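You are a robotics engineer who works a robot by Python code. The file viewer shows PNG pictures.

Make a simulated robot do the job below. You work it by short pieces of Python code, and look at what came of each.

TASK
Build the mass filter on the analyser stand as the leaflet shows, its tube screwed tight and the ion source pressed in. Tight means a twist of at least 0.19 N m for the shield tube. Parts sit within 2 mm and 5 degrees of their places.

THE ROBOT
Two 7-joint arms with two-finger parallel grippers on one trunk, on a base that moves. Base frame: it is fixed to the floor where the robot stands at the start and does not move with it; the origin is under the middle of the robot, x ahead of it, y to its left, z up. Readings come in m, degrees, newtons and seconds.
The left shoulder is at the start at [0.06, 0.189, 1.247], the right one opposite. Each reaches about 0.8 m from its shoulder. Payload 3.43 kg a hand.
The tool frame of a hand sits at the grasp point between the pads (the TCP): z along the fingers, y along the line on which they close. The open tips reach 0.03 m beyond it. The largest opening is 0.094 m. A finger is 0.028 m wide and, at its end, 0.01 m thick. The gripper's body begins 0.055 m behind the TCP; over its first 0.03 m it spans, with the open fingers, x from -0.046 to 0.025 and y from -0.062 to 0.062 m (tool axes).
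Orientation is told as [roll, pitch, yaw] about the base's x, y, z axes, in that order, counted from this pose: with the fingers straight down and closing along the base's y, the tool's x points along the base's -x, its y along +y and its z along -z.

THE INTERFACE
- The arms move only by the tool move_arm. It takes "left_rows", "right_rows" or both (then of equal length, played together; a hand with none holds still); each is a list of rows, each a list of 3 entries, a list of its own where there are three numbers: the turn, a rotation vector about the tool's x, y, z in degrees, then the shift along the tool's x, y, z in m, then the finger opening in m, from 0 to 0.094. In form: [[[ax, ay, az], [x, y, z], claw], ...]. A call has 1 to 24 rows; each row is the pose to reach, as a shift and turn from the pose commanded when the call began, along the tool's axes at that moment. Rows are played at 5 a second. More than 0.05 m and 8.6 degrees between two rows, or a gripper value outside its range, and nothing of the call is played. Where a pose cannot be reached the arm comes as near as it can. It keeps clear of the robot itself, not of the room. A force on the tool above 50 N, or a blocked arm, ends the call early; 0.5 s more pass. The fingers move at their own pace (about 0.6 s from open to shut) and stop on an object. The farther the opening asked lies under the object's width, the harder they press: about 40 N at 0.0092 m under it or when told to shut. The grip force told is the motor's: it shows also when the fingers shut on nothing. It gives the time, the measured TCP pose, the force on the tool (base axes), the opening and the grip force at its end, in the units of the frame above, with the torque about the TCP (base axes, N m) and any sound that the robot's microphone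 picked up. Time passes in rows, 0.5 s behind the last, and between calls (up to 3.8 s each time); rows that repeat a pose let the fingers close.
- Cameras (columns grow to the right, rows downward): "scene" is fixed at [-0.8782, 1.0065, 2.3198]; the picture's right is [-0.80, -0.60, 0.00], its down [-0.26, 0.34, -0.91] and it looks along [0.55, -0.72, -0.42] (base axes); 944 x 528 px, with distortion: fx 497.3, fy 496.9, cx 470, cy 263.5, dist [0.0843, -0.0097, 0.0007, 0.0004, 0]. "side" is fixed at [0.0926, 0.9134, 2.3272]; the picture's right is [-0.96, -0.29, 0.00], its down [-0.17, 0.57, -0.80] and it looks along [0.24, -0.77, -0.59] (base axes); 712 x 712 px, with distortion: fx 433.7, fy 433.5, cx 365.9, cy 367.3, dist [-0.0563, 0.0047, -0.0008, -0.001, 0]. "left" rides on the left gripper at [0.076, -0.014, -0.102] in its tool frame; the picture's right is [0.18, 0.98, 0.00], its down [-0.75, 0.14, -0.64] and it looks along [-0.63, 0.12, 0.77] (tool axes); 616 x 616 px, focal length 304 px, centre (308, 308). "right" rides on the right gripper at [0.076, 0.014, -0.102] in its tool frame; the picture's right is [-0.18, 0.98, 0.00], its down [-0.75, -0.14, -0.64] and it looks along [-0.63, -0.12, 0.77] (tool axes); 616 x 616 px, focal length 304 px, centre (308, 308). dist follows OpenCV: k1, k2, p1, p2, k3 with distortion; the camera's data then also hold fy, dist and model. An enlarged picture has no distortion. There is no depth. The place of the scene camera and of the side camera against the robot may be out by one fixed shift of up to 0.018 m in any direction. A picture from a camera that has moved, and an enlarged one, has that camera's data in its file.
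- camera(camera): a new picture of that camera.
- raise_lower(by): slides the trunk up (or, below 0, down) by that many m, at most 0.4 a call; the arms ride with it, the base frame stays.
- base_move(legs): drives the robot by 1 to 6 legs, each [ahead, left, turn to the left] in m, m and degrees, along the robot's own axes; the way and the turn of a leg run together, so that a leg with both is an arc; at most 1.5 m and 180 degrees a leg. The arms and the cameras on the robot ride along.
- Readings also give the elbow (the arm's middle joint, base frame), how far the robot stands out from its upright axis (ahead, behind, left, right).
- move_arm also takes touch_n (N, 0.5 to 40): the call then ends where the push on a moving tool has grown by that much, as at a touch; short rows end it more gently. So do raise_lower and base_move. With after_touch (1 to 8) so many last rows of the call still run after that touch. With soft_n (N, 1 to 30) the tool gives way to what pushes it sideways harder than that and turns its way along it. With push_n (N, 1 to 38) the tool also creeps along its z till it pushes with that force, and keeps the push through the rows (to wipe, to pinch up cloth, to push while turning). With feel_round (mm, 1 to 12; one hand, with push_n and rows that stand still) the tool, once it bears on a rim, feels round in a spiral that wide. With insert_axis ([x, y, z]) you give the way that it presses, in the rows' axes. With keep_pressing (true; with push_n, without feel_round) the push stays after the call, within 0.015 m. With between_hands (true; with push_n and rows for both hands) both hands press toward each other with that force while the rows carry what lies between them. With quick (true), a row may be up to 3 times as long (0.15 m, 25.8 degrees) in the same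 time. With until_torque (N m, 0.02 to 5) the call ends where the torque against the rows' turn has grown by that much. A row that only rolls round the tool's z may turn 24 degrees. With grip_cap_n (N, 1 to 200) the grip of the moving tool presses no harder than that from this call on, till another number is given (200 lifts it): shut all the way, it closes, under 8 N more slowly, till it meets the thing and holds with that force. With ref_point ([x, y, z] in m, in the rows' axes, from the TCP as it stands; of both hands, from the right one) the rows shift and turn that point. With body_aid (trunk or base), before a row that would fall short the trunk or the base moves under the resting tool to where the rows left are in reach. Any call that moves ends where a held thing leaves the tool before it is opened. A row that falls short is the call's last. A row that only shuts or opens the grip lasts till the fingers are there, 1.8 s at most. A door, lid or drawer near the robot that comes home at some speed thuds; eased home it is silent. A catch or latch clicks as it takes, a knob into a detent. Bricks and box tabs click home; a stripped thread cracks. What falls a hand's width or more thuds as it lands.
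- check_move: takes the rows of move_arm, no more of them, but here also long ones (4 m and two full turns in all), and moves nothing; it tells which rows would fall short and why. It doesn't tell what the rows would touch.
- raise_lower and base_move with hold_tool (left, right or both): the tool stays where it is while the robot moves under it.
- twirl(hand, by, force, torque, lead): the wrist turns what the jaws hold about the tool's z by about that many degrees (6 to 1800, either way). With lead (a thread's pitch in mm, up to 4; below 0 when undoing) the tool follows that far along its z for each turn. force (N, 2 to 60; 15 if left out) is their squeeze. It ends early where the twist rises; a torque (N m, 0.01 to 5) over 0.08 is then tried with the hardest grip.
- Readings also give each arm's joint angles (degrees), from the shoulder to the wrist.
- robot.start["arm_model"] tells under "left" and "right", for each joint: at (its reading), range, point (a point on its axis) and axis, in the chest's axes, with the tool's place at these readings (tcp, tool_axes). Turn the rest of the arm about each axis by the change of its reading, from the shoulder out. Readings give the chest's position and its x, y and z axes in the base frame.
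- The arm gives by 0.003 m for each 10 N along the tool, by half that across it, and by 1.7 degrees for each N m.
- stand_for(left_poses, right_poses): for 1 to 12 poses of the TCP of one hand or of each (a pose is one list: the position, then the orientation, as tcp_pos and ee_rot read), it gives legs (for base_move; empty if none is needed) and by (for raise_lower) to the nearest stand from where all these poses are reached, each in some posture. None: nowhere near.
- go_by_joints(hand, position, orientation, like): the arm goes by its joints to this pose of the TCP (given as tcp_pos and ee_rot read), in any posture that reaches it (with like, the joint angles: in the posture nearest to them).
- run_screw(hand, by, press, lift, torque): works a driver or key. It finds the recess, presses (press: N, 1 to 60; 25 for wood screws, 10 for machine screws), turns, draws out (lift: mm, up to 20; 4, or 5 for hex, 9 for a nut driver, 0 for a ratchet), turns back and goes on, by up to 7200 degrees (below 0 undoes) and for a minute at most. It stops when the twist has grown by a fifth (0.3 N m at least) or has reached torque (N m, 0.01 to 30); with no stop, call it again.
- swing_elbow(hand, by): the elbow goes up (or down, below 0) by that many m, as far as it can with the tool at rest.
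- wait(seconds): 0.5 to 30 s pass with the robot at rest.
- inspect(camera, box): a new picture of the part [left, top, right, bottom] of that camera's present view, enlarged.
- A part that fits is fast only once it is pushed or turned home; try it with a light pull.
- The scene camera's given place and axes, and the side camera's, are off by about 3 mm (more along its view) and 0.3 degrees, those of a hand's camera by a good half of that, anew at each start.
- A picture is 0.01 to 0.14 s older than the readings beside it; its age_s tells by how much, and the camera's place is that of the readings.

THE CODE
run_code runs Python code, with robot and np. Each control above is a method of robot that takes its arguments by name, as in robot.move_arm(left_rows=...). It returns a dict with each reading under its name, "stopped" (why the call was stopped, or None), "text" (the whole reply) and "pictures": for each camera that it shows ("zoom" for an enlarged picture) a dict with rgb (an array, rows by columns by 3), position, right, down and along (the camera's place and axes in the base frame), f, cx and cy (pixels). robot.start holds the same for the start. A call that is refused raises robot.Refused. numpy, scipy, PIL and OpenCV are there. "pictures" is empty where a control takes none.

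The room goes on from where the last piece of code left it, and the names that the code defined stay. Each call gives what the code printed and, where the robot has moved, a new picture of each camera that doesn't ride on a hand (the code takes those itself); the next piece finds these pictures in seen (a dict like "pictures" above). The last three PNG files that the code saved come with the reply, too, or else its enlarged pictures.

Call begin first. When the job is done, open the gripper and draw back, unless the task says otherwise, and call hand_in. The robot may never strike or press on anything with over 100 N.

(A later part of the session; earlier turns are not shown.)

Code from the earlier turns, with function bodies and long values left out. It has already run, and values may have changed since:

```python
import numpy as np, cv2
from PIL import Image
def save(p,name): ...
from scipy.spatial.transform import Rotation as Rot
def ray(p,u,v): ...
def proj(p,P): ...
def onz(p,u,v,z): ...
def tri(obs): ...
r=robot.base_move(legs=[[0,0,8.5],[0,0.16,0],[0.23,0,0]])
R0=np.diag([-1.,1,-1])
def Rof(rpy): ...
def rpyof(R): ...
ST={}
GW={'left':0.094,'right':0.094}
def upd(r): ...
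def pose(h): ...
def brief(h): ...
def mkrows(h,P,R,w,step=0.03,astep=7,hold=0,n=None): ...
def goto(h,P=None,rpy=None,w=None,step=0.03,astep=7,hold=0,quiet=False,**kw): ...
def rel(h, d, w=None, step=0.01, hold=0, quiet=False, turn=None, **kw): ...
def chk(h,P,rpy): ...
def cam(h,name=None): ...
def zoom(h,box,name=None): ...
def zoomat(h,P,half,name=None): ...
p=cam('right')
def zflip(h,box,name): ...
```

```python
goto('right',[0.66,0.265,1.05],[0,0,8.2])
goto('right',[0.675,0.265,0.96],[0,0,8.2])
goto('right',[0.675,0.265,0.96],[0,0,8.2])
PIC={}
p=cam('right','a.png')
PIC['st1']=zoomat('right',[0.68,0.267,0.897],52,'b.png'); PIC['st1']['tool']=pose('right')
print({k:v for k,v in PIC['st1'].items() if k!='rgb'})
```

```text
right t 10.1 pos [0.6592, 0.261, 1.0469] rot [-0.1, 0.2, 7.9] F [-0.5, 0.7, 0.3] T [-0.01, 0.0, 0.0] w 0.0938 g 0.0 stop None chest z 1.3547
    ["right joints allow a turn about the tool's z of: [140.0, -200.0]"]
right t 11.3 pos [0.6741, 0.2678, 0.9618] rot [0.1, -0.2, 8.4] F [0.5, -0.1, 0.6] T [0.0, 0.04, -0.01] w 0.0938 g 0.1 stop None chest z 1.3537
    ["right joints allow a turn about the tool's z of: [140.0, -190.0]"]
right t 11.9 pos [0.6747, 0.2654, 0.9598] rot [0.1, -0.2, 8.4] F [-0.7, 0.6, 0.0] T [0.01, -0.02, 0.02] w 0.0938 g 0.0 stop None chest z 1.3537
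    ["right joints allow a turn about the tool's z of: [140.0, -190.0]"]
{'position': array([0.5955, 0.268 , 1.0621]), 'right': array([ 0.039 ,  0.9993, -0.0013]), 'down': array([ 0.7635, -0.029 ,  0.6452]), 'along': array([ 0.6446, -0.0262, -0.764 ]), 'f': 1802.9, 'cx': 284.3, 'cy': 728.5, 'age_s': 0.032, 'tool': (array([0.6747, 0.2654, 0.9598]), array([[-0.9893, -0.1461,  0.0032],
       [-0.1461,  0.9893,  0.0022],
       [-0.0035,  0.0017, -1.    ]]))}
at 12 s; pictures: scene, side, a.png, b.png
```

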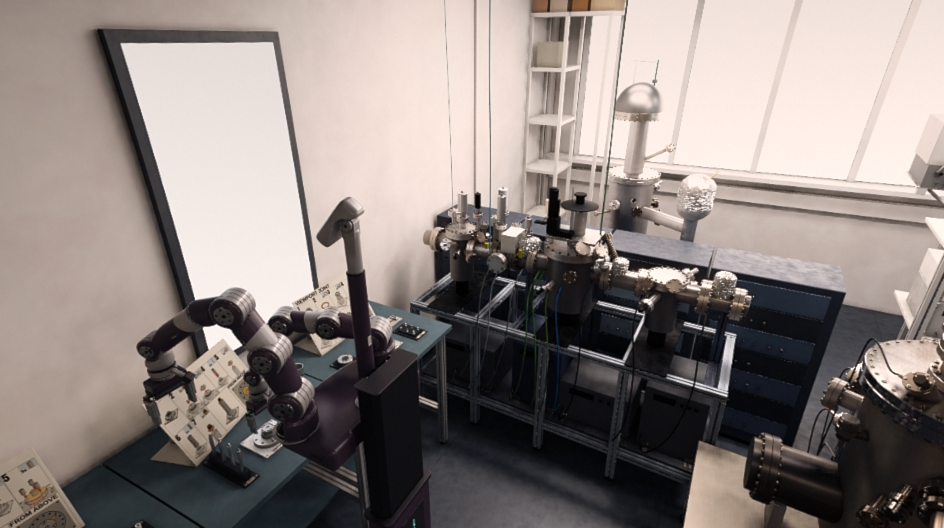

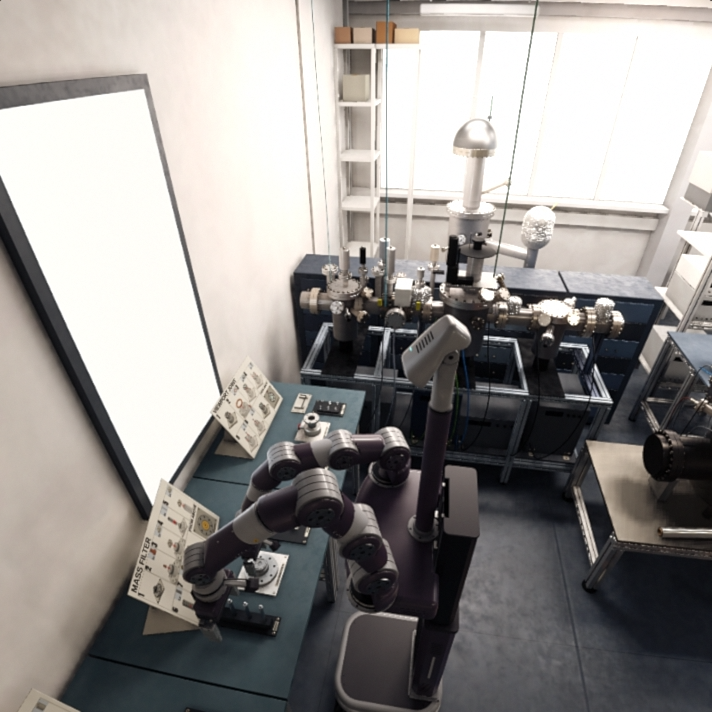

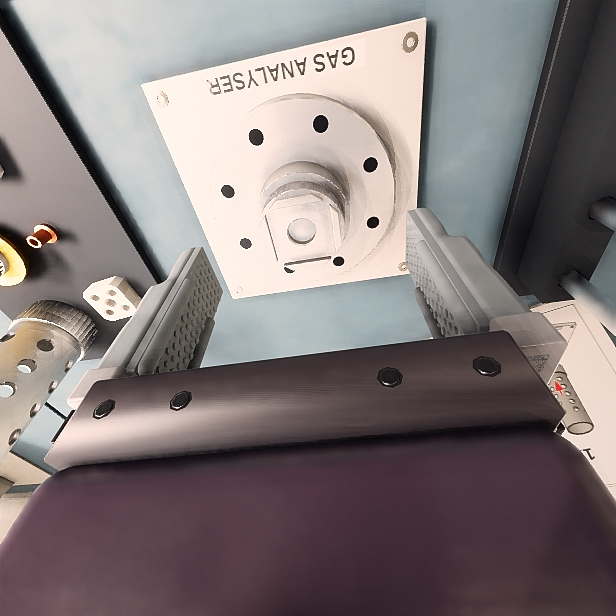

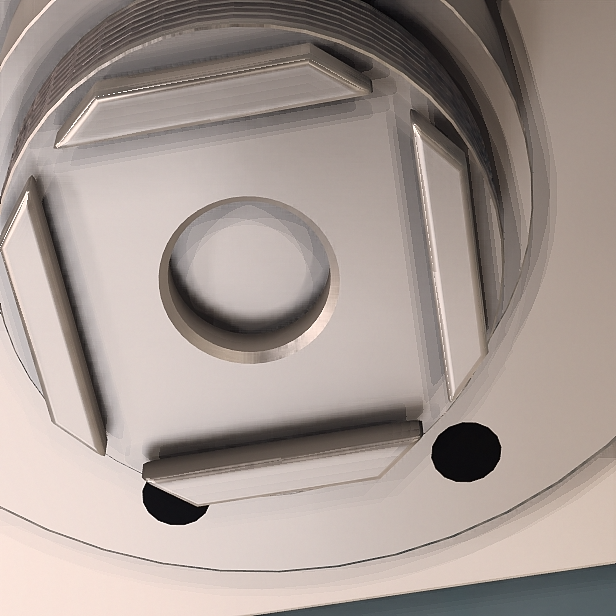

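```python
def go2(h,P,rpy,w=None,tol=0.0005,n=3,quiet=True,**kw):
    r=goto(h,P,rpy,w,quiet=True,**kw)
    for i in range(n):
        if r['stopped']: break
        p,Rc=pose(h); R=Rof(rpy) if np.ndim(rpy)==1 else rpy
        if np.linalg.norm(p-np.array(P))<tol and np.degrees(Rot.from_matrix(Rc.T@R).magnitude())<0.2: break
        r=goto(h,P,rpy,quiet=True,**kw)
    if not quiet: brief(h)
    return r
CAL={'left':[],'right':[]}
def calview(h,P,rpy):
    r=goto(h,P,rpy,quiet=True,hold=2)
    upd(robot.wait(seconds=0.5))
    z=zoomat(h,[0.677,0.263,0.86],100); z['tool']=pose(h)
    z2=zoomat(h,[0.677,0.263,0.897],52); z2['tool']=pose(h)
    CAL[h].append((z,z2)); print(ST[h+'_tcp_pos'],ST[h+'_ee_rot'],r['stopped'])
for P,rpy in [([0.675,0.265,0.96],[0,0,8.2]),([0.675,0.265,0.96],[0,0,-35]),([0.675,0.265,0.96],[0,0,-80]),([0.675,0.265,1.03],[0,0,-80]),([0.70,0.265,1.03],[0,0,8.2]),([0.675,0.265,0.96],[0,0,55]),([0.675,0.265,0.96],[0,0,100]),([0.675,0.265,1.03],[0,0,100]),([0.675,0.265,0.96],[0,-20,8.2])]:
    calview('right',P,rpy)
def sheet(ps,name,cols=3,s=0.6):
    ims=[cv2.resize(p['rgb'] if isinstance(p,dict) else p,None,fx=s,fy=s,interpolation=cv2.INTER_AREA) for p in ps]
    while len(ims)%cols: ims.append(np.zeros_like(ims[0]))
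    Image.fromarray(np.vstack([np.hstack(ims[i:i+cols]) for i in range(0,len(ims),cols)])).save(name)
sheet([c[0] for c in CAL['right']],'a.png')
print(repr(CAL['right'][0][0]['position'].tolist()),CAL['right'][0][0]['along'].tolist())
```

```text
[0.6746, 0.2653, 0.9587] [-0.4, 0.3, 8.1] None
[0.6769, 0.2656, 0.9612] [0.2, 0.1, -34.8] None
[0.6743, 0.2632, 0.9597] [0.1, 0.0, -80.2] None
[0.6756, 0.2631, 1.0297] [0.2, 0.0, -80.2] None
[0.7009, 0.2685, 1.0306] [-0.2, 0.3, 8.4] None
[0.674, 0.2632, 0.9598] [0.3, -0.1, 54.9] None
[0.6753, 0.2668, 0.9584] [-0.1, 0.1, 99.8] None
[0.6753, 0.2648, 1.0313] [0.0, 0.2, 100.3] None
[0.675, 0.265, 0.9606] [0.2, -20.0, 8.2] None
[0.5967, 0.2689, 1.0616] [0.6394, -0.0326, -0.7683]
at 34 s; pictures: scene, side, a.png
```

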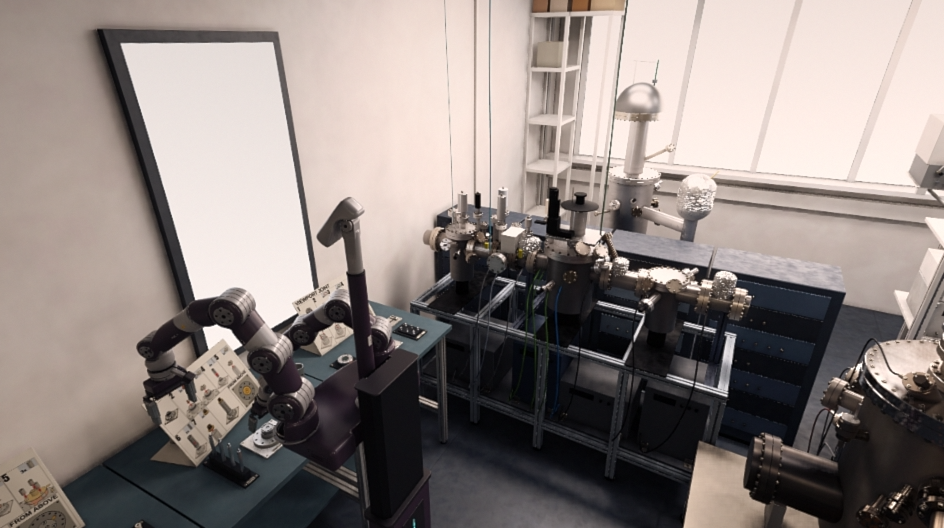

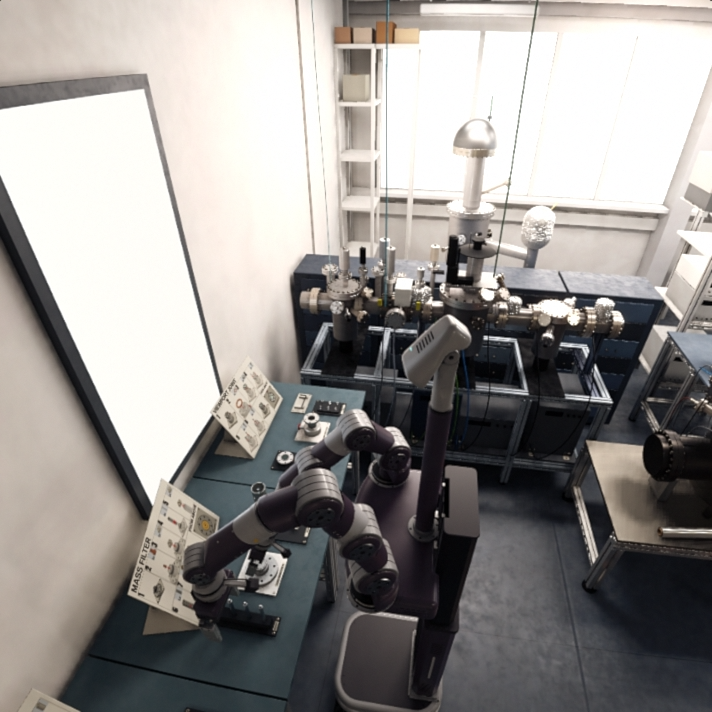

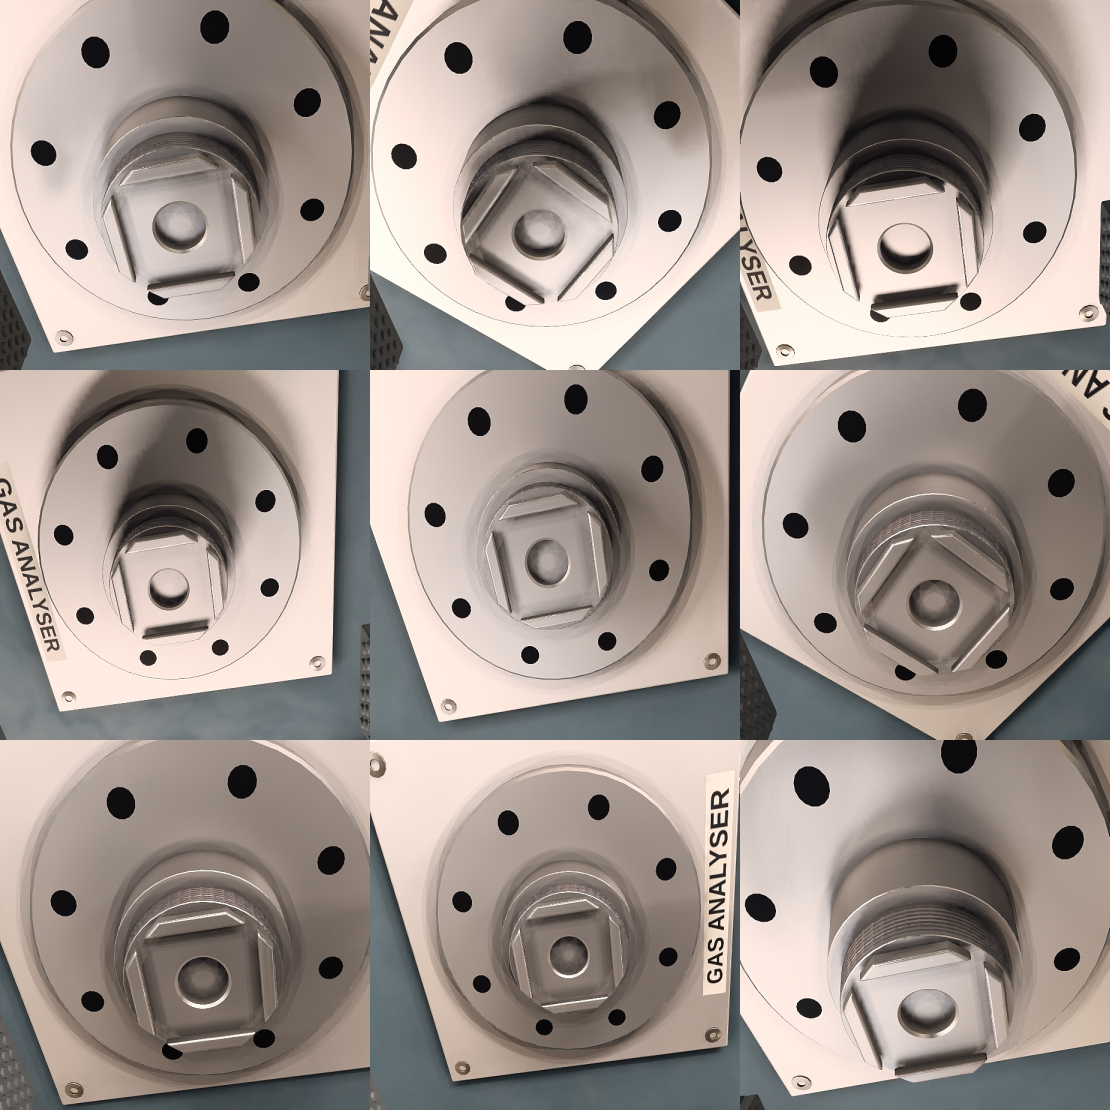

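```python
from scipy.optimize import least_squares
def holes(p,thr=32):
    g=cv2.GaussianBlur(p['rgb'].max(2),(3,3),0)
    m=(g<thr).astype(np.uint8)
    cs,_=cv2.findContours(m,cv2.RETR_EXTERNAL,cv2.CHAIN_APPROX_NONE)
    out=[]
    for c in cs:
        a=cv2.contourArea(c)
        if a<250 or a>4000 or len(c)<20: continue
        if c.min()<2 or c.max()>613: continue
        (x,y),(A,B),an=cv2.fitEllipse(c)
        if abs(a/(np.pi*A*B/4)-1)>0.02 or min(A,B)/max(A,B)<0.68: continue
        out.append((x,y))
    return out
def corr(p,c):
    # apply mount correction c (shift in camera axes, rotvec in camera axes)
    Rc=np.stack([p['right'],p['down'],p['along']],1)
    Rn=Rc@Rot.from_rotvec(c[3:6]).as_matrix()
    q=dict(p); q['position']=np.array(p['position'])+Rc@c[:3]; q['right'],q['down'],q['along']=Rn.T
    return q
def fitcal(h,show=True):
    obs=[]
    for i,(z,_) in enumerate(CAL[h]):
        for uv in holes(z):
            X=onz(z,*uv,0.857); d=X[:2]-[0.675,0.262]
            if abs(np.linalg.norm(d)-0.046)>0.012: continue
            k=int(np.round((np.degrees(np.arctan2(d[1],d[0]))-8.2-22.5)/45))
            obs.append((i,k,uv))
    def res(x,rep=False):
        out=[]
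        for i,k,uv in obs:
            a=np.radians(x[10]+22.5+45*k); X=x[6:9]+x[9]*np.array([np.cos(a),np.sin(a),0])
            q=corr(CAL[h][i][0],x[:6]); dist=(X-q['position'])@q['along']
            out+=list((proj(q,X)-uv)*dist/q['f']*1000)
        if rep: return np.array(out).reshape(-1,2)
        return np.r_[out,x[:3]/0.002*0.3,x[3:6]/0.004*0.3]
    s=least_squares(res,np.r_[np.zeros(6),0.675,0.262,0.857,0.046,8.2],x_scale=np.r_[[1e-3]*10,1])
    e=res(s.x,True)
    if show:
        print(len(obs),'mount mm',s.x[:3]*1000,'deg',np.degrees(s.x[3:6]),'flange',s.x[6:],'rms',e.std())
        for i in range(len(CAL[h])):
            ee=e[[j for j,o in enumerate(obs) if o[0]==i]]; print(i,len(ee),ee.mean(0),ee.std(0))
    return s.x
xr=fitcal('right')
for z,_ in CAL['right']:
    p,R=z['tool']; print(R.T@(z['position']-p)*1000, R.T@z['along'])
```

```text
54 mount mm [-0.0531 -0.9843  1.3921] deg [-0.5213  0.1515  0.2333] flange [0.671  0.2627 0.8761 0.046  7.8046] rms 0.4336018628739452
0 7 [-0.311   0.5049] [0.1348 0.0505]
1 4 [-0.4062 -0.4053] [0.0982 0.1504]
2 5 [ 0.0219 -0.3824] [0.0579 0.0482]
3 5 [0.5183 0.6116] [0.0666 0.0241]
4 8 [ 0.1697 -0.1352] [0.1327 0.0995]
5 7 [ 0.7437 -0.7128] [0.0669 0.0462]
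6 6 [-0.2456  0.5876] [0.0673 0.0557]
7 8 [-0.3905 -0.0861] [0.063  0.1141]
8 4 [-0.2167  0.0377] [0.0799 0.13  ]
[  77.1533   13.8244 -102.5964] [-0.6324 -0.117   0.7658]
[  76.1193   13.9528 -103.4192] [-0.6319 -0.1201  0.7658]
[  75.5906   14.3521 -102.5751] [-0.6316 -0.1184  0.7662]
[  77.5382   13.2428 -102.2544] [-0.6305 -0.1213  0.7666]
[  77.5581   13.3443 -101.6425] [-0.6306 -0.1174  0.7672]
[  75.7415   14.6482 -102.4571] [-0.6296 -0.1199  0.7676]
[  77.0741   15.843  -102.5934] [-0.6309 -0.1187  0.7668]
[  75.8751   15.655  -102.2358] [-0.631  -0.1187  0.7666]
[  77.1637   14.7062 -103.5912] [-0.6299 -0.1178  0.7678]
at 34 s; pictures: none, as the robot has not moved
```

```python
MC={'right':xr[:6].copy()}
FL=xr[6:9].copy(); FR=xr[9]; FA=xr[10]
def flholes():
    a=np.radians(FA+22.5+45*np.arange(8)); return FL+FR*np.stack([np.cos(a),np.sin(a),0*a],1)
def pnp(p,h,show=False,thr=32):
    # returns the world correction (as corrected picture) using flange holes
    q=corr(p,MC[h]); H=flholes(); P=proj(q,H); obs=[]
    for uv in holes(p,thr):
        d=np.linalg.norm(P-uv,axis=1); k=d.argmin()
        if d[k]*np.linalg.norm(H[k]-q['position'])/q['f']<0.004: obs.append((k,uv))
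    if len(obs)<2:
        print('pnp: too few',len(obs)); q['c']=np.zeros(6); return q
    def res(c):
        qq=corr(q,c); o=[]
        for k,uv in obs: o+=list((proj(qq,H[k])-uv)*((H[k]-qq['position'])@qq['along'])/qq['f']*1000/0.04)
        return np.r_[o,c[:3]/0.0007,c[3:]/np.radians(0.12)]
    s=least_squares(res,np.zeros(6),x_scale=1e-3)
    if show: print('pnp n',len(obs),'rms mm %.3f'%(s.fun[:-6].std()*0.04),'shift',s.x[:3]*1000,'deg',np.degrees(s.x[3:]))
    qq=corr(q,s.x); qq['c']=s.x; return qq
def same(p,q):
    o=dict(p)
    for k in ['position','right','down','along']: o[k]=q[k]
    return o
def ortho(p,C,z,half=0.025,N=600,yaw=0,grid=0.005):
    # top view: up = +x(yaw), left = +y(yaw)
    s=np.linspace(half,-half,N); a=np.radians(yaw); ex=np.array([np.cos(a),np.sin(a),0]); ey=np.array([-np.sin(a),np.cos(a),0])
    P=np.array([C[0],C[1],z])+s[:,None,None]*ex+s[None,:,None]*ey
    uv=proj(p,P.reshape(-1,3)).reshape(N,N,2).astype(np.float32)
    im=cv2.remap(p['rgb'],uv[...,0],uv[...,1],cv2.INTER_CUBIC)
    if grid:
        o=im.copy()
        for g in np.arange(-int(half/grid),int(half/grid)+1)*grid:
            i=int(round((half-g)/(2*half)*(N-1))); c=(255,0,0) if abs(g)<1e-9 else (0,160,255)
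            cv2.line(o,(i,0),(i,N),c,1); cv2.line(o,(0,i),(N,i),c,1)
        im=cv2.addWeighted(im,0.6,o,0.4,0)
    return im
SV=[]
for z,z2 in CAL['right']:
    q=pnp(z,'right',True); SV.append((q,same(z2,q)))
# recess centre
sheet([SV[i][1] for i in [0,2,4,6]],'a.png',2,1)
```

```text
pnp n 7 rms mm 0.032 shift [ 0.2576  1.5758 -0.2497] deg [ 0.2607 -0.1401 -0.0818]
pnp n 4 rms mm 0.034 shift [ 0.0444 -0.2089  0.9014] deg [ 0.1638 -0.0946 -0.0774]
pnp n 5 rms mm 0.030 shift [0.501  0.1256 0.2067] deg [ 0.1611 -0.1325 -0.04  ]
pnp n 5 rms mm 0.028 shift [ 0.6489  0.8664 -0.2678] deg [ 0.0216 -0.0207 -0.0217]
pnp n 8 rms mm 0.023 shift [ 0.2761  0.8474 -0.4428] deg [ 0.1358 -0.0355  0.0262]
pnp n 7 rms mm 0.022 shift [0.9594 0.1619 0.089 ] deg [ 0.2436 -0.0704  0.0156]
pnp n 7 rms mm 0.031 shift [0.3137 1.4697 0.1109] deg [ 0.2541 -0.1241 -0.1244]
pnp n 8 rms mm 0.025 shift [0.0917 0.4958 0.7807] deg [ 0.1819 -0.1052 -0.0124]
pnp n 4 rms mm 0.039 shift [0.3465 0.4388 0.5911] deg [ 0.2085 -0.1334 -0.125 ]
at 34 s; pictures: a.png
```

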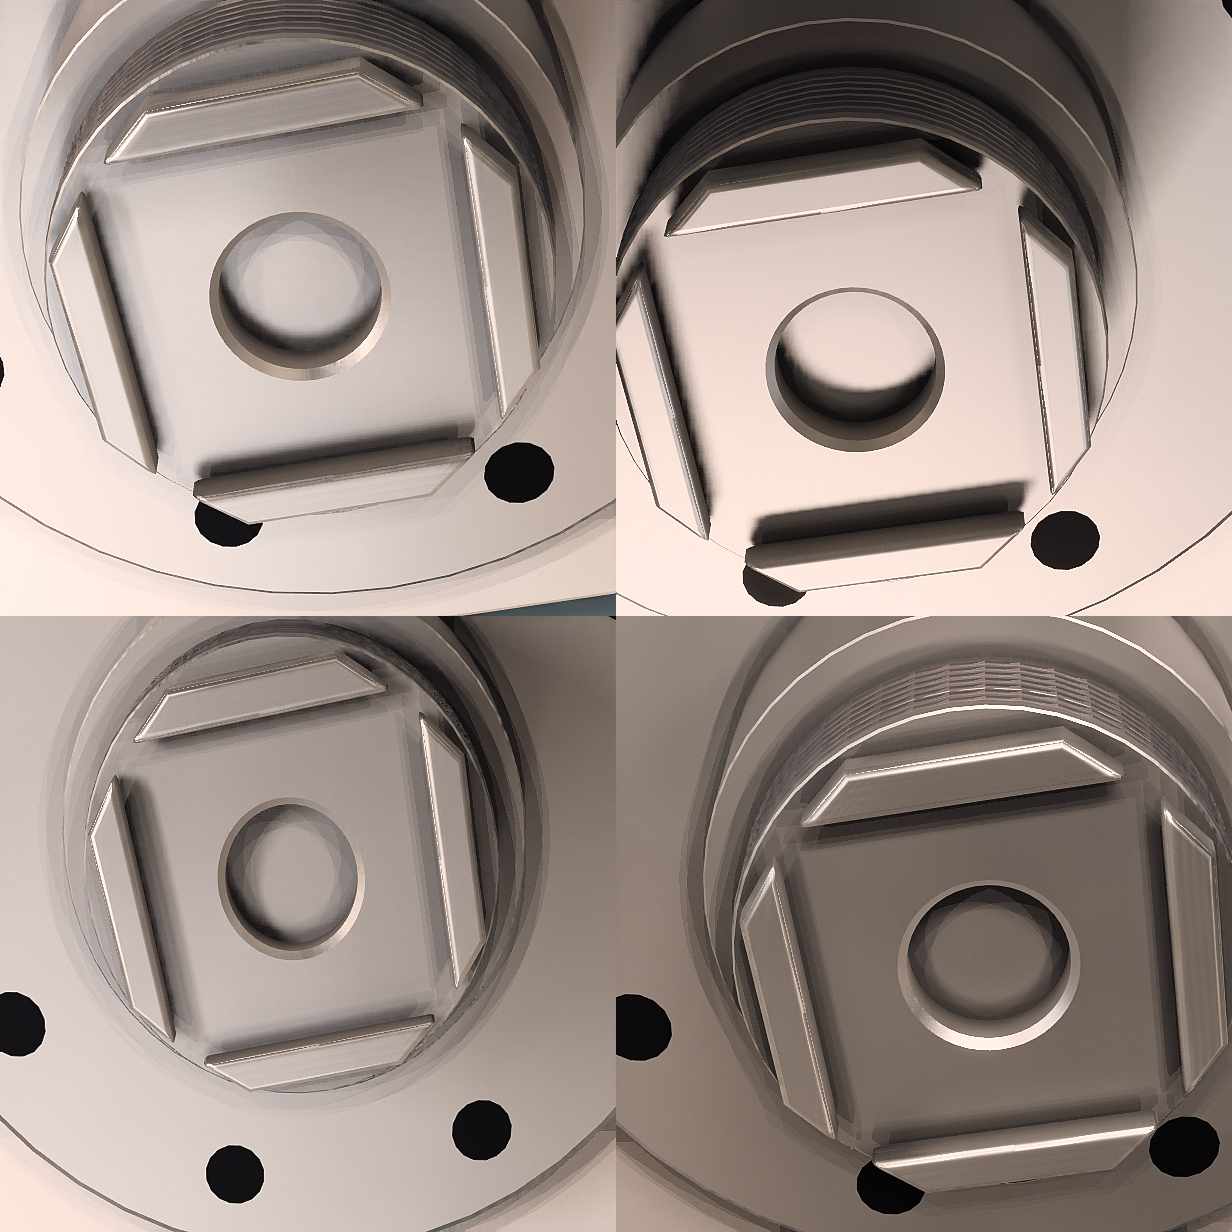

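```python
def bundle(hands):
    obs=[];views=[]
    for h in hands:
        for z,_ in CAL[h]:
            vi=len(views); views.append((h,z))
            for uv in holes(z):
                X=onz(z,*uv,0.876); d=X[:2]-[0.671,0.2627]
                if abs(np.linalg.norm(d)-0.046)>0.006: continue
                obs.append((vi,int(np.round((np.degrees(np.arctan2(d[1],d[0]))-7.8-22.5)/45)),uv))
    nh=len(hands)
    def res(x):
        o=[]; qs=[corr(corr(z,x[5+6*hands.index(h):11+6*hands.index(h)]),x[5+6*nh+6*i:11+6*nh+6*i]) for i,(h,z) in enumerate(views)]
        for i,k,uv in obs:
            a=np.radians(x[4]+22.5+45*k); X=x[:3]+x[3]*np.array([np.cos(a),np.sin(a),0]); q=qs[i]
            o+=list((proj(q,X)-uv)*((X-q['position'])@q['along'])/q['f']*1000/0.04)
        m=x[5:5+6*nh].reshape(-1,6); v=x[5+6*nh:].reshape(-1,6)
        return np.r_[o,(m/np.r_[[0.002]*3,[0.004]*3]).ravel(),(v/np.r_[[0.0005]*3,[np.radians(0.07)]*3]).ravel()]
    s=least_squares(res,np.r_[FL,FR,FA,np.zeros(6*nh+6*len(views))],x_scale=np.r_[[1e-3]*4,0.1,[1e-3]*(6*nh+6*len(views))])
    cov=np.linalg.inv(s.jac.T@s.jac); sd=np.sqrt(np.diag(cov))
    print('flange',s.x[:5],'sd',sd[:5]*1000,'img rms',s.fun[:2*len(obs)].std()*0.04)
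    for j,h in enumerate(hands):
        m=s.x[5+6*j:11+6*j]; print(h,m[:3]*1000,np.degrees(m[3:]),'sd',sd[5+6*j:8+6*j]*1000,np.degrees(sd[8+6*j:11+6*j])); MC[h]=m.copy()
    v=s.x[5+6*nh:].reshape(-1,6); print('view sd',v[:,:3].std(0)*1000,np.degrees(v[:,3:].std(0)))
    return s.x[:5]
x=bundle(['right']); FL=x[:3].copy(); FR=x[3]; FA=x[4]
SV=[]
for z,z2 in CAL['right']:
    q=pnp(z,'right'); SV.append((q,same(z2,q)))
print('recess rim centre',tri([(SV[0][1],299.5,296),(SV[2][1],855-616,369),(SV[4][1],291,879-616),(SV[6][1],988.5-616,965-616)]))
sheet([ortho(SV[i][1],FL,0.9125,yaw=FA) for i in [0,2,4,6]],'a.png',2,1)
```

```text
flange [0.671  0.2627 0.877  0.0458 8.0109] sd [  0.2143   0.2108   1.4374   0.2242 194.6404] img rms 0.01096594101558632
right [0.4449 0.9518 1.9846] [-0.0662  0.1032 -0.0101] sd [0.351  0.8679 1.0972] [0.047  0.1331 0.1463]
view sd [0.2976 0.5177 0.4577] [0.0287 0.0256 0.036 ]
recess rim centre (array([0.671 , 0.2627, 0.9109]), [0.02, 0.02, 0.06, 0.06])
at 34 s; pictures: a.png
```

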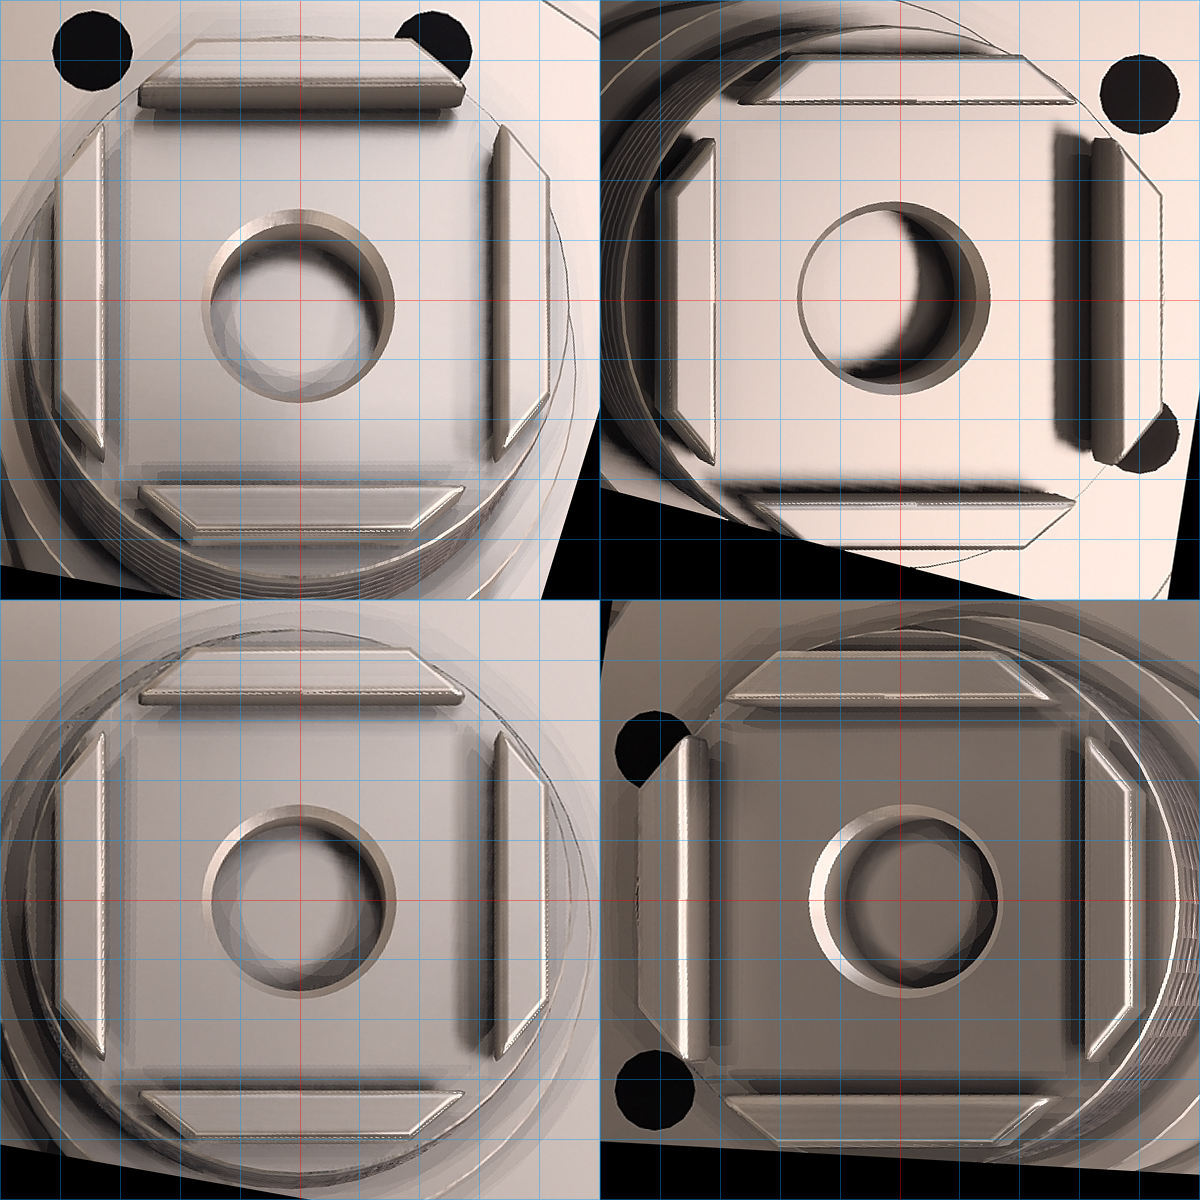

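```python
goto('right',[0.66,0.2,1.05],[0,0,8],quiet=True)
TV=[]
tgt={'cup':[0.688,0.078,0.868],'spA':[0.633,0.059,0.87],'spB':[0.745,0.104,0.87],'src':[0.70,0.029,0.885],'tube':[0.776,0.041,0.95]}
def survey(h,P,rpy,tg,half=52):
    goto(h,P,rpy,quiet=True,hold=2); upd(robot.wait(seconds=0.5)); brief(h)
    d={'full':corr(cam(h),MC[h]),'tool':pose(h)}
    for k,X in tg.items():
        u,v=proj(d['full'],X); hf=half if k!='tube' else 130
        u=np.clip(u,hf,616-hf); v=np.clip(v,hf,616-hf)
        d[k]=corr(zoom(h,[u-hf,v-hf,u+hf,v+hf]),MC[h])
    return d
TV.append(survey('right',[0.67,0.09,0.97],[0,0,8],tgt))
TV.append(survey('right',[0.68,0.11,0.97],[0,0,-60],tgt))
goto('right',[0.66,0.09,1.07],[0,0,8],quiet=True)
TV.append(survey('right',[0.70,0.06,1.07],[0,0,80],tgt))
sheet([t['full'] for t in TV],'a.png',3,0.8)
sheet([t[k] for k in ['cup','spA'] for t in TV],'b.png',3,0.8)
sheet([t[k] for k in ['spB','src'] for t in TV],'c.png',3,0.8)
```

```text
right t 37.1 pos [0.6684, 0.0891, 0.9693] rot [-0.3, 0.4, 7.7] F [0.0, -0.1, -0.8] T [0.0, -0.01, 0.0] w 0.0938 g 0.1 stop None chest z 1.3549
right t 40.0 pos [0.6806, 0.1123, 0.9703] rot [0.0, 0.0, -59.8] F [0.4, 0.1, 0.8] T [0.02, 0.0, 0.01] w 0.0938 g 0.0 stop None chest z 1.3549
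right t 45.8 pos [0.6988, 0.06, 1.0677] rot [-0.2, -0.5, 79.9] F [0.0, 0.5, 0.2] T [0.02, 0.01, 0.01] w 0.0938 g 0.0 stop None chest z 1.3549
at 46 s; pictures: scene, side, a.png, b.png, c.png
```

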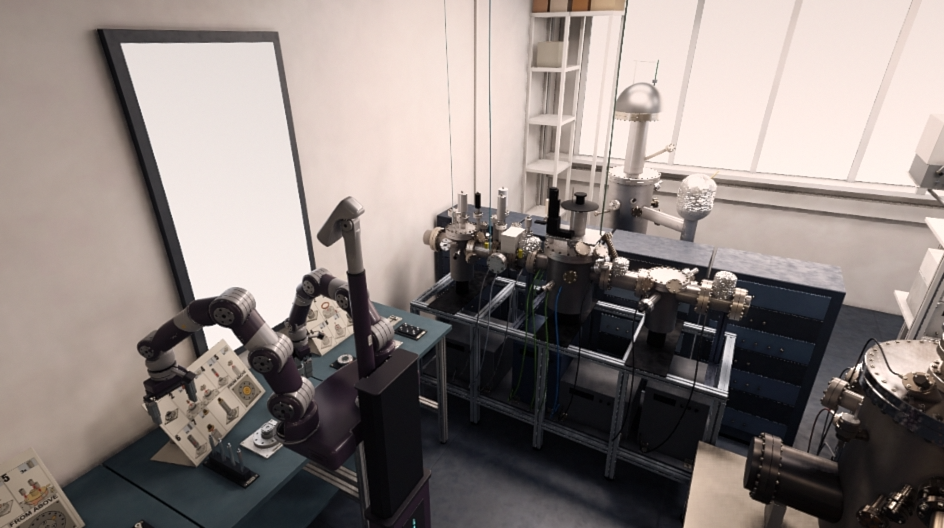

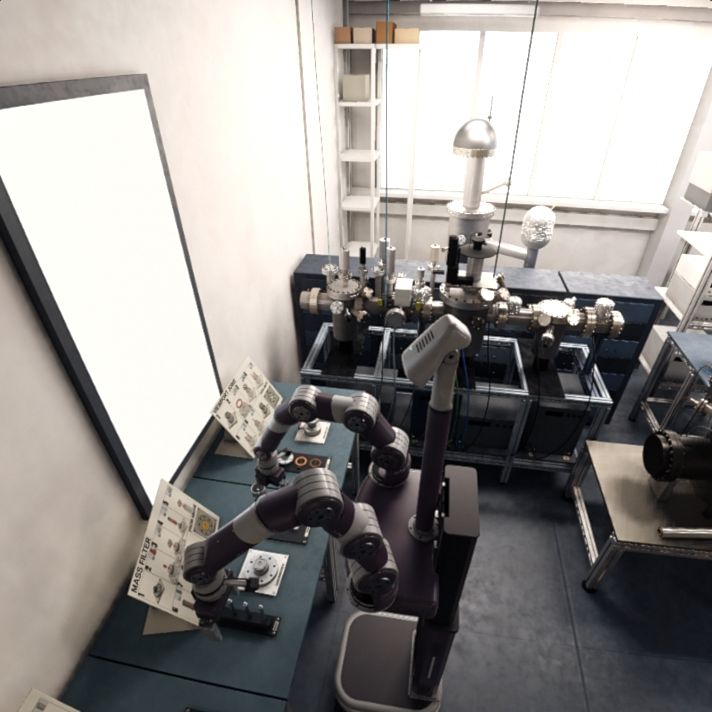

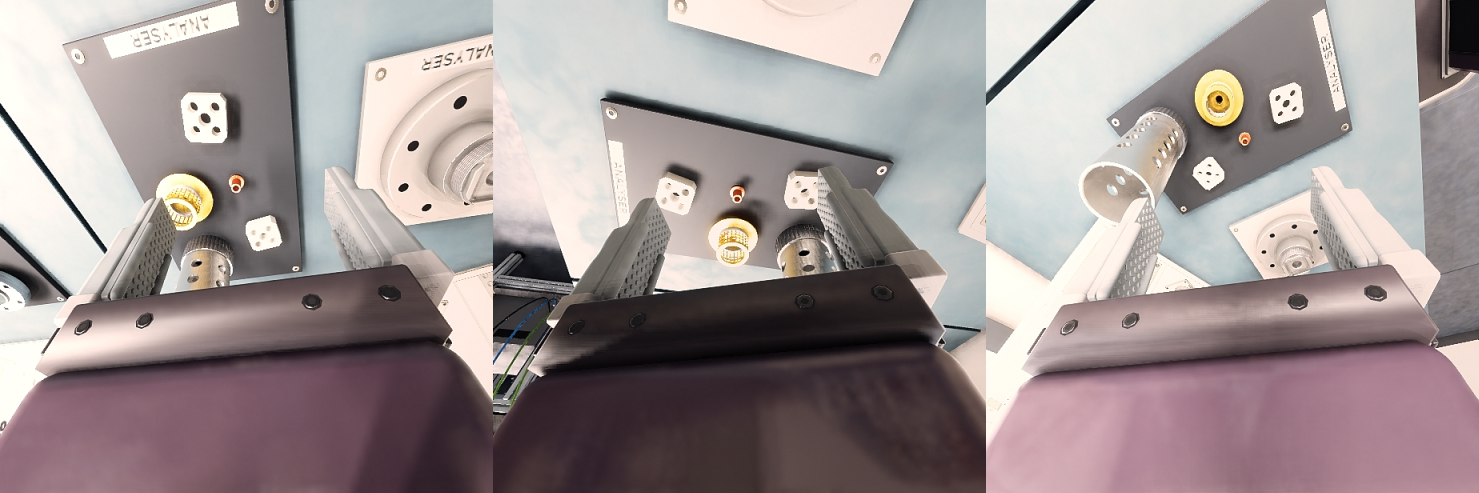

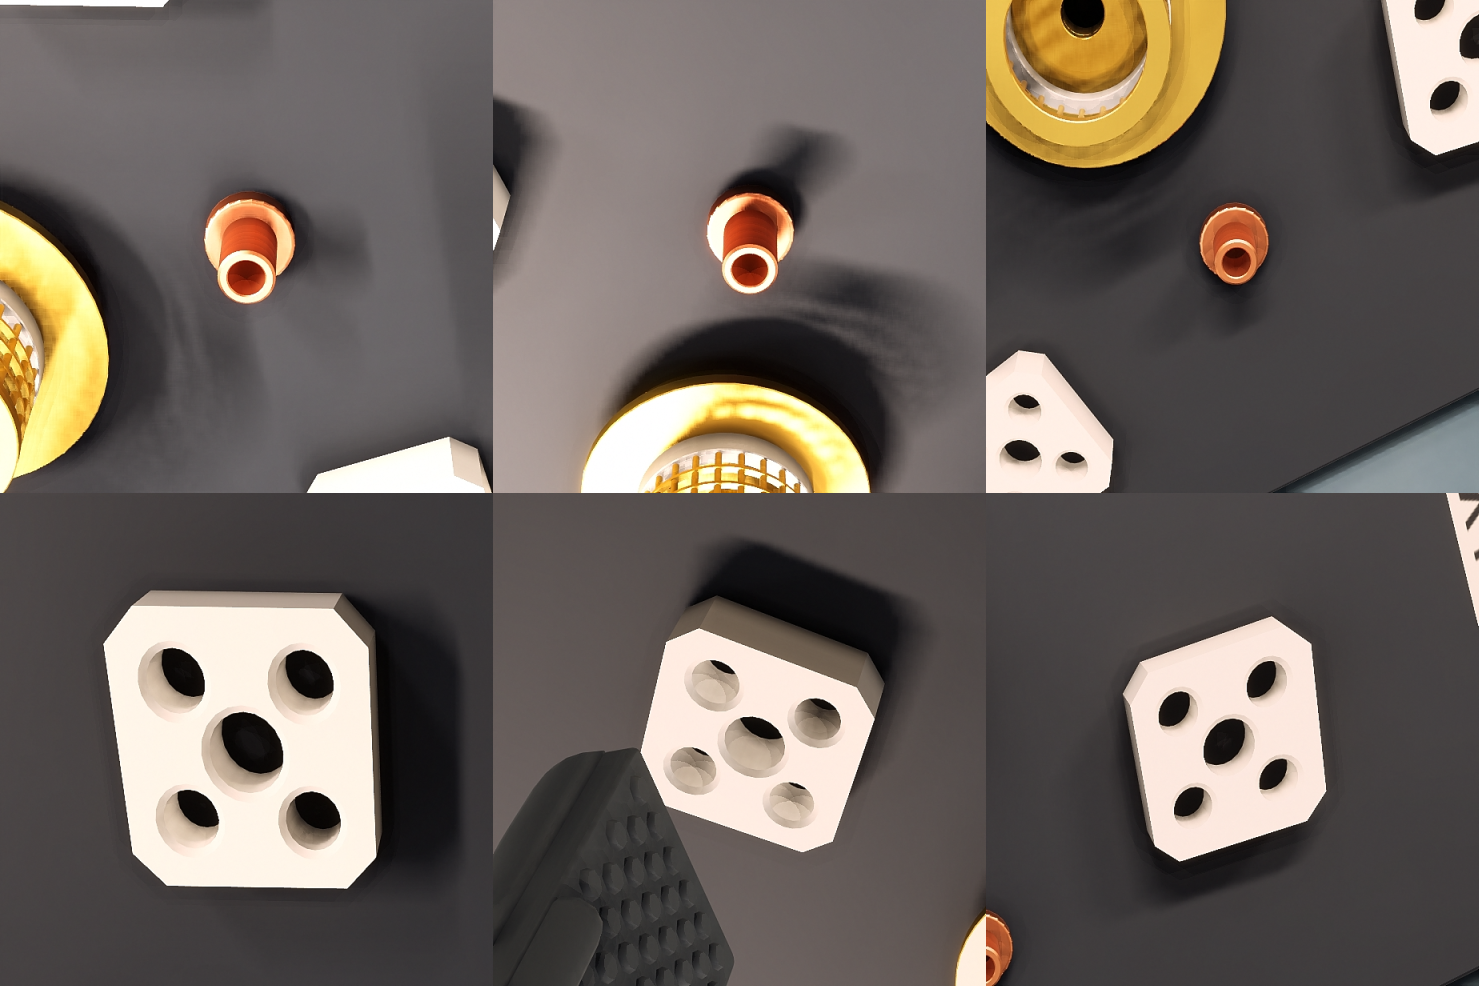

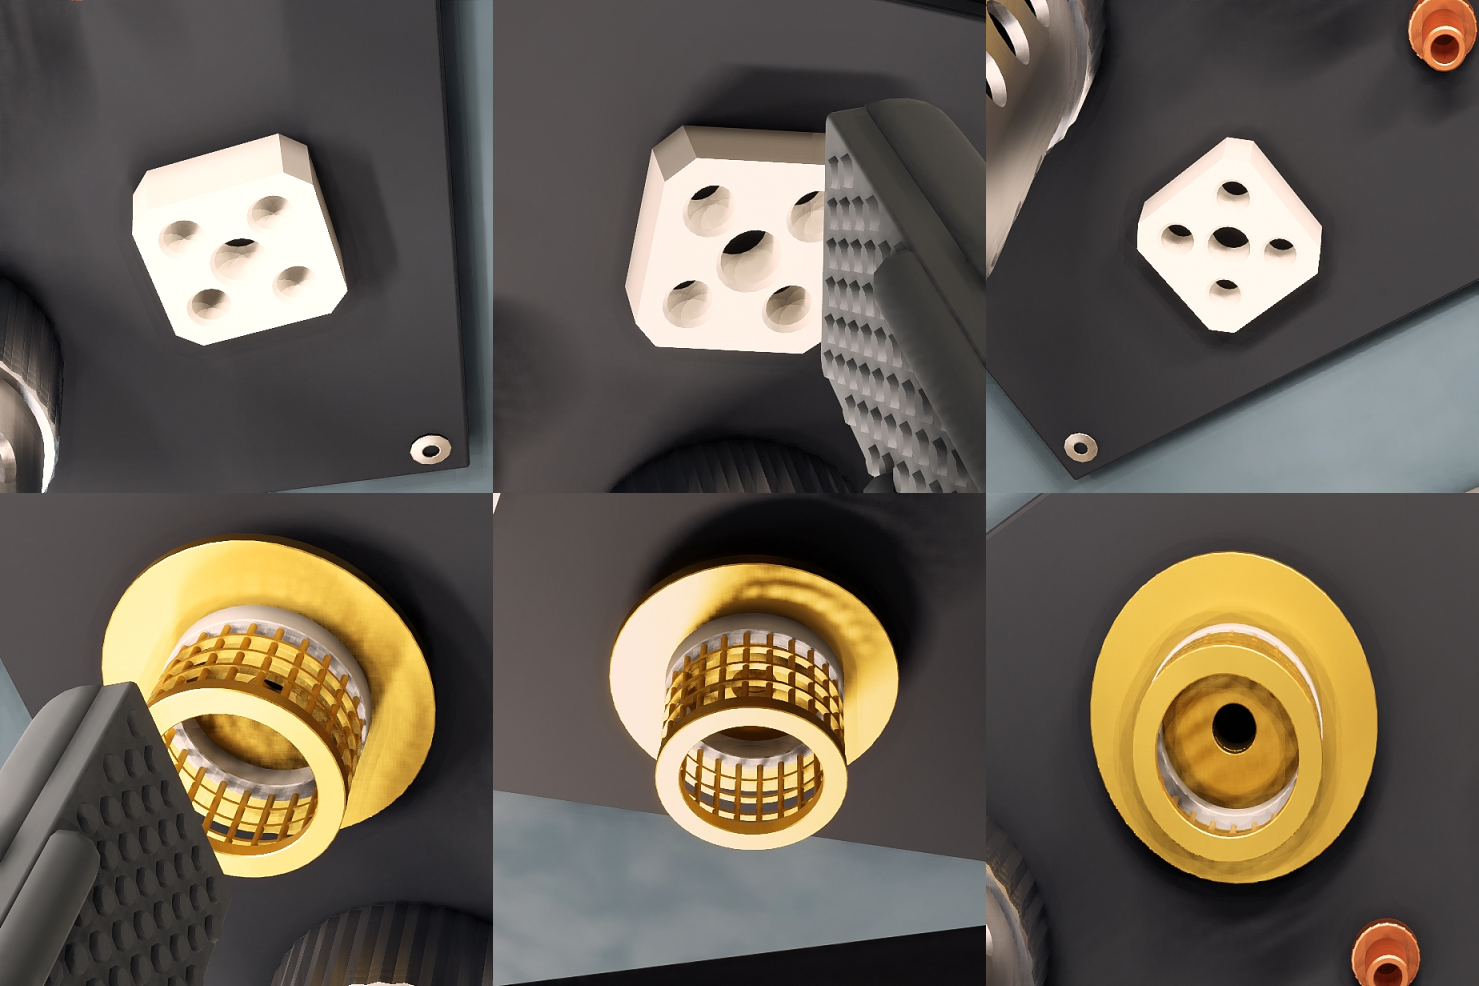

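```python
def sh(k,row,pts): return [(TV[i][k],(u-493*i)/0.8,(v-493*row)/0.8) for i,(u,v) in enumerate(pts) if u is not None]
cupT,e=tri(sh('cup',0,[(246.5,276.5),(749.5,269),(1236.5,262)])); print('cup top',cupT,e)
spA,e=tri(sh('spA',1,[(243,749),(751,746),(1228,743)])); print('spA top',spA,e)
spB,e=tri(sh('spB',0,[(236,258.5),(748,260),(1229,243)])); print('spB top',spB,e)
srcT,e=tri(sh('src',1,[(None,None),(751.5,778),(1227.5,753)])); print('src top',srcT,e)
srcF,e=tri(sh('src',1,[(269,683),(754,680),(1234,717)])); print('src flange',srcF,e)
print('spA corner top',tri(sh('spA',1,[(104,643),(None,None),(None,None)])+[(TV[1]['spA'],(666-493)/.8,(641-493)/.8)]))
sheet([ortho(TV[0]['spA'],spA,spA[2]),ortho(TV[1]['spB'],spB,spB[2]),ortho(TV[2]['spB'],spB,spB[2]),ortho(TV[1]['cup'],cupT,cupT[2]),ortho(TV[1]['cup'],cupT,cupT[2]-0.012),ortho(TV[1]['src'],srcF,srcF[2],half=0.03)],'a.png',3,1)
sheet([t['tube'] for t in TV],'b.png',3,1)
```

```text
cup top [0.6888 0.0785 0.8746] [0.42, 0.44, 0.43]
spA top [0.6341 0.0585 0.8696] [0.22, 0.24, 0.23]
spB top [0.7463 0.102  0.8701] [0.59, 0.56, 0.54]
src top [0.7013 0.0291 0.8932] [0.48, 0.48]
src flange [0.7012 0.0282 0.8654] [0.36, 0.88, 0.56]
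spA corner top (array([0.6196, 0.0423, 0.8325]), [10.86, 10.86])
at 46 s; pictures: a.png, b.png
```

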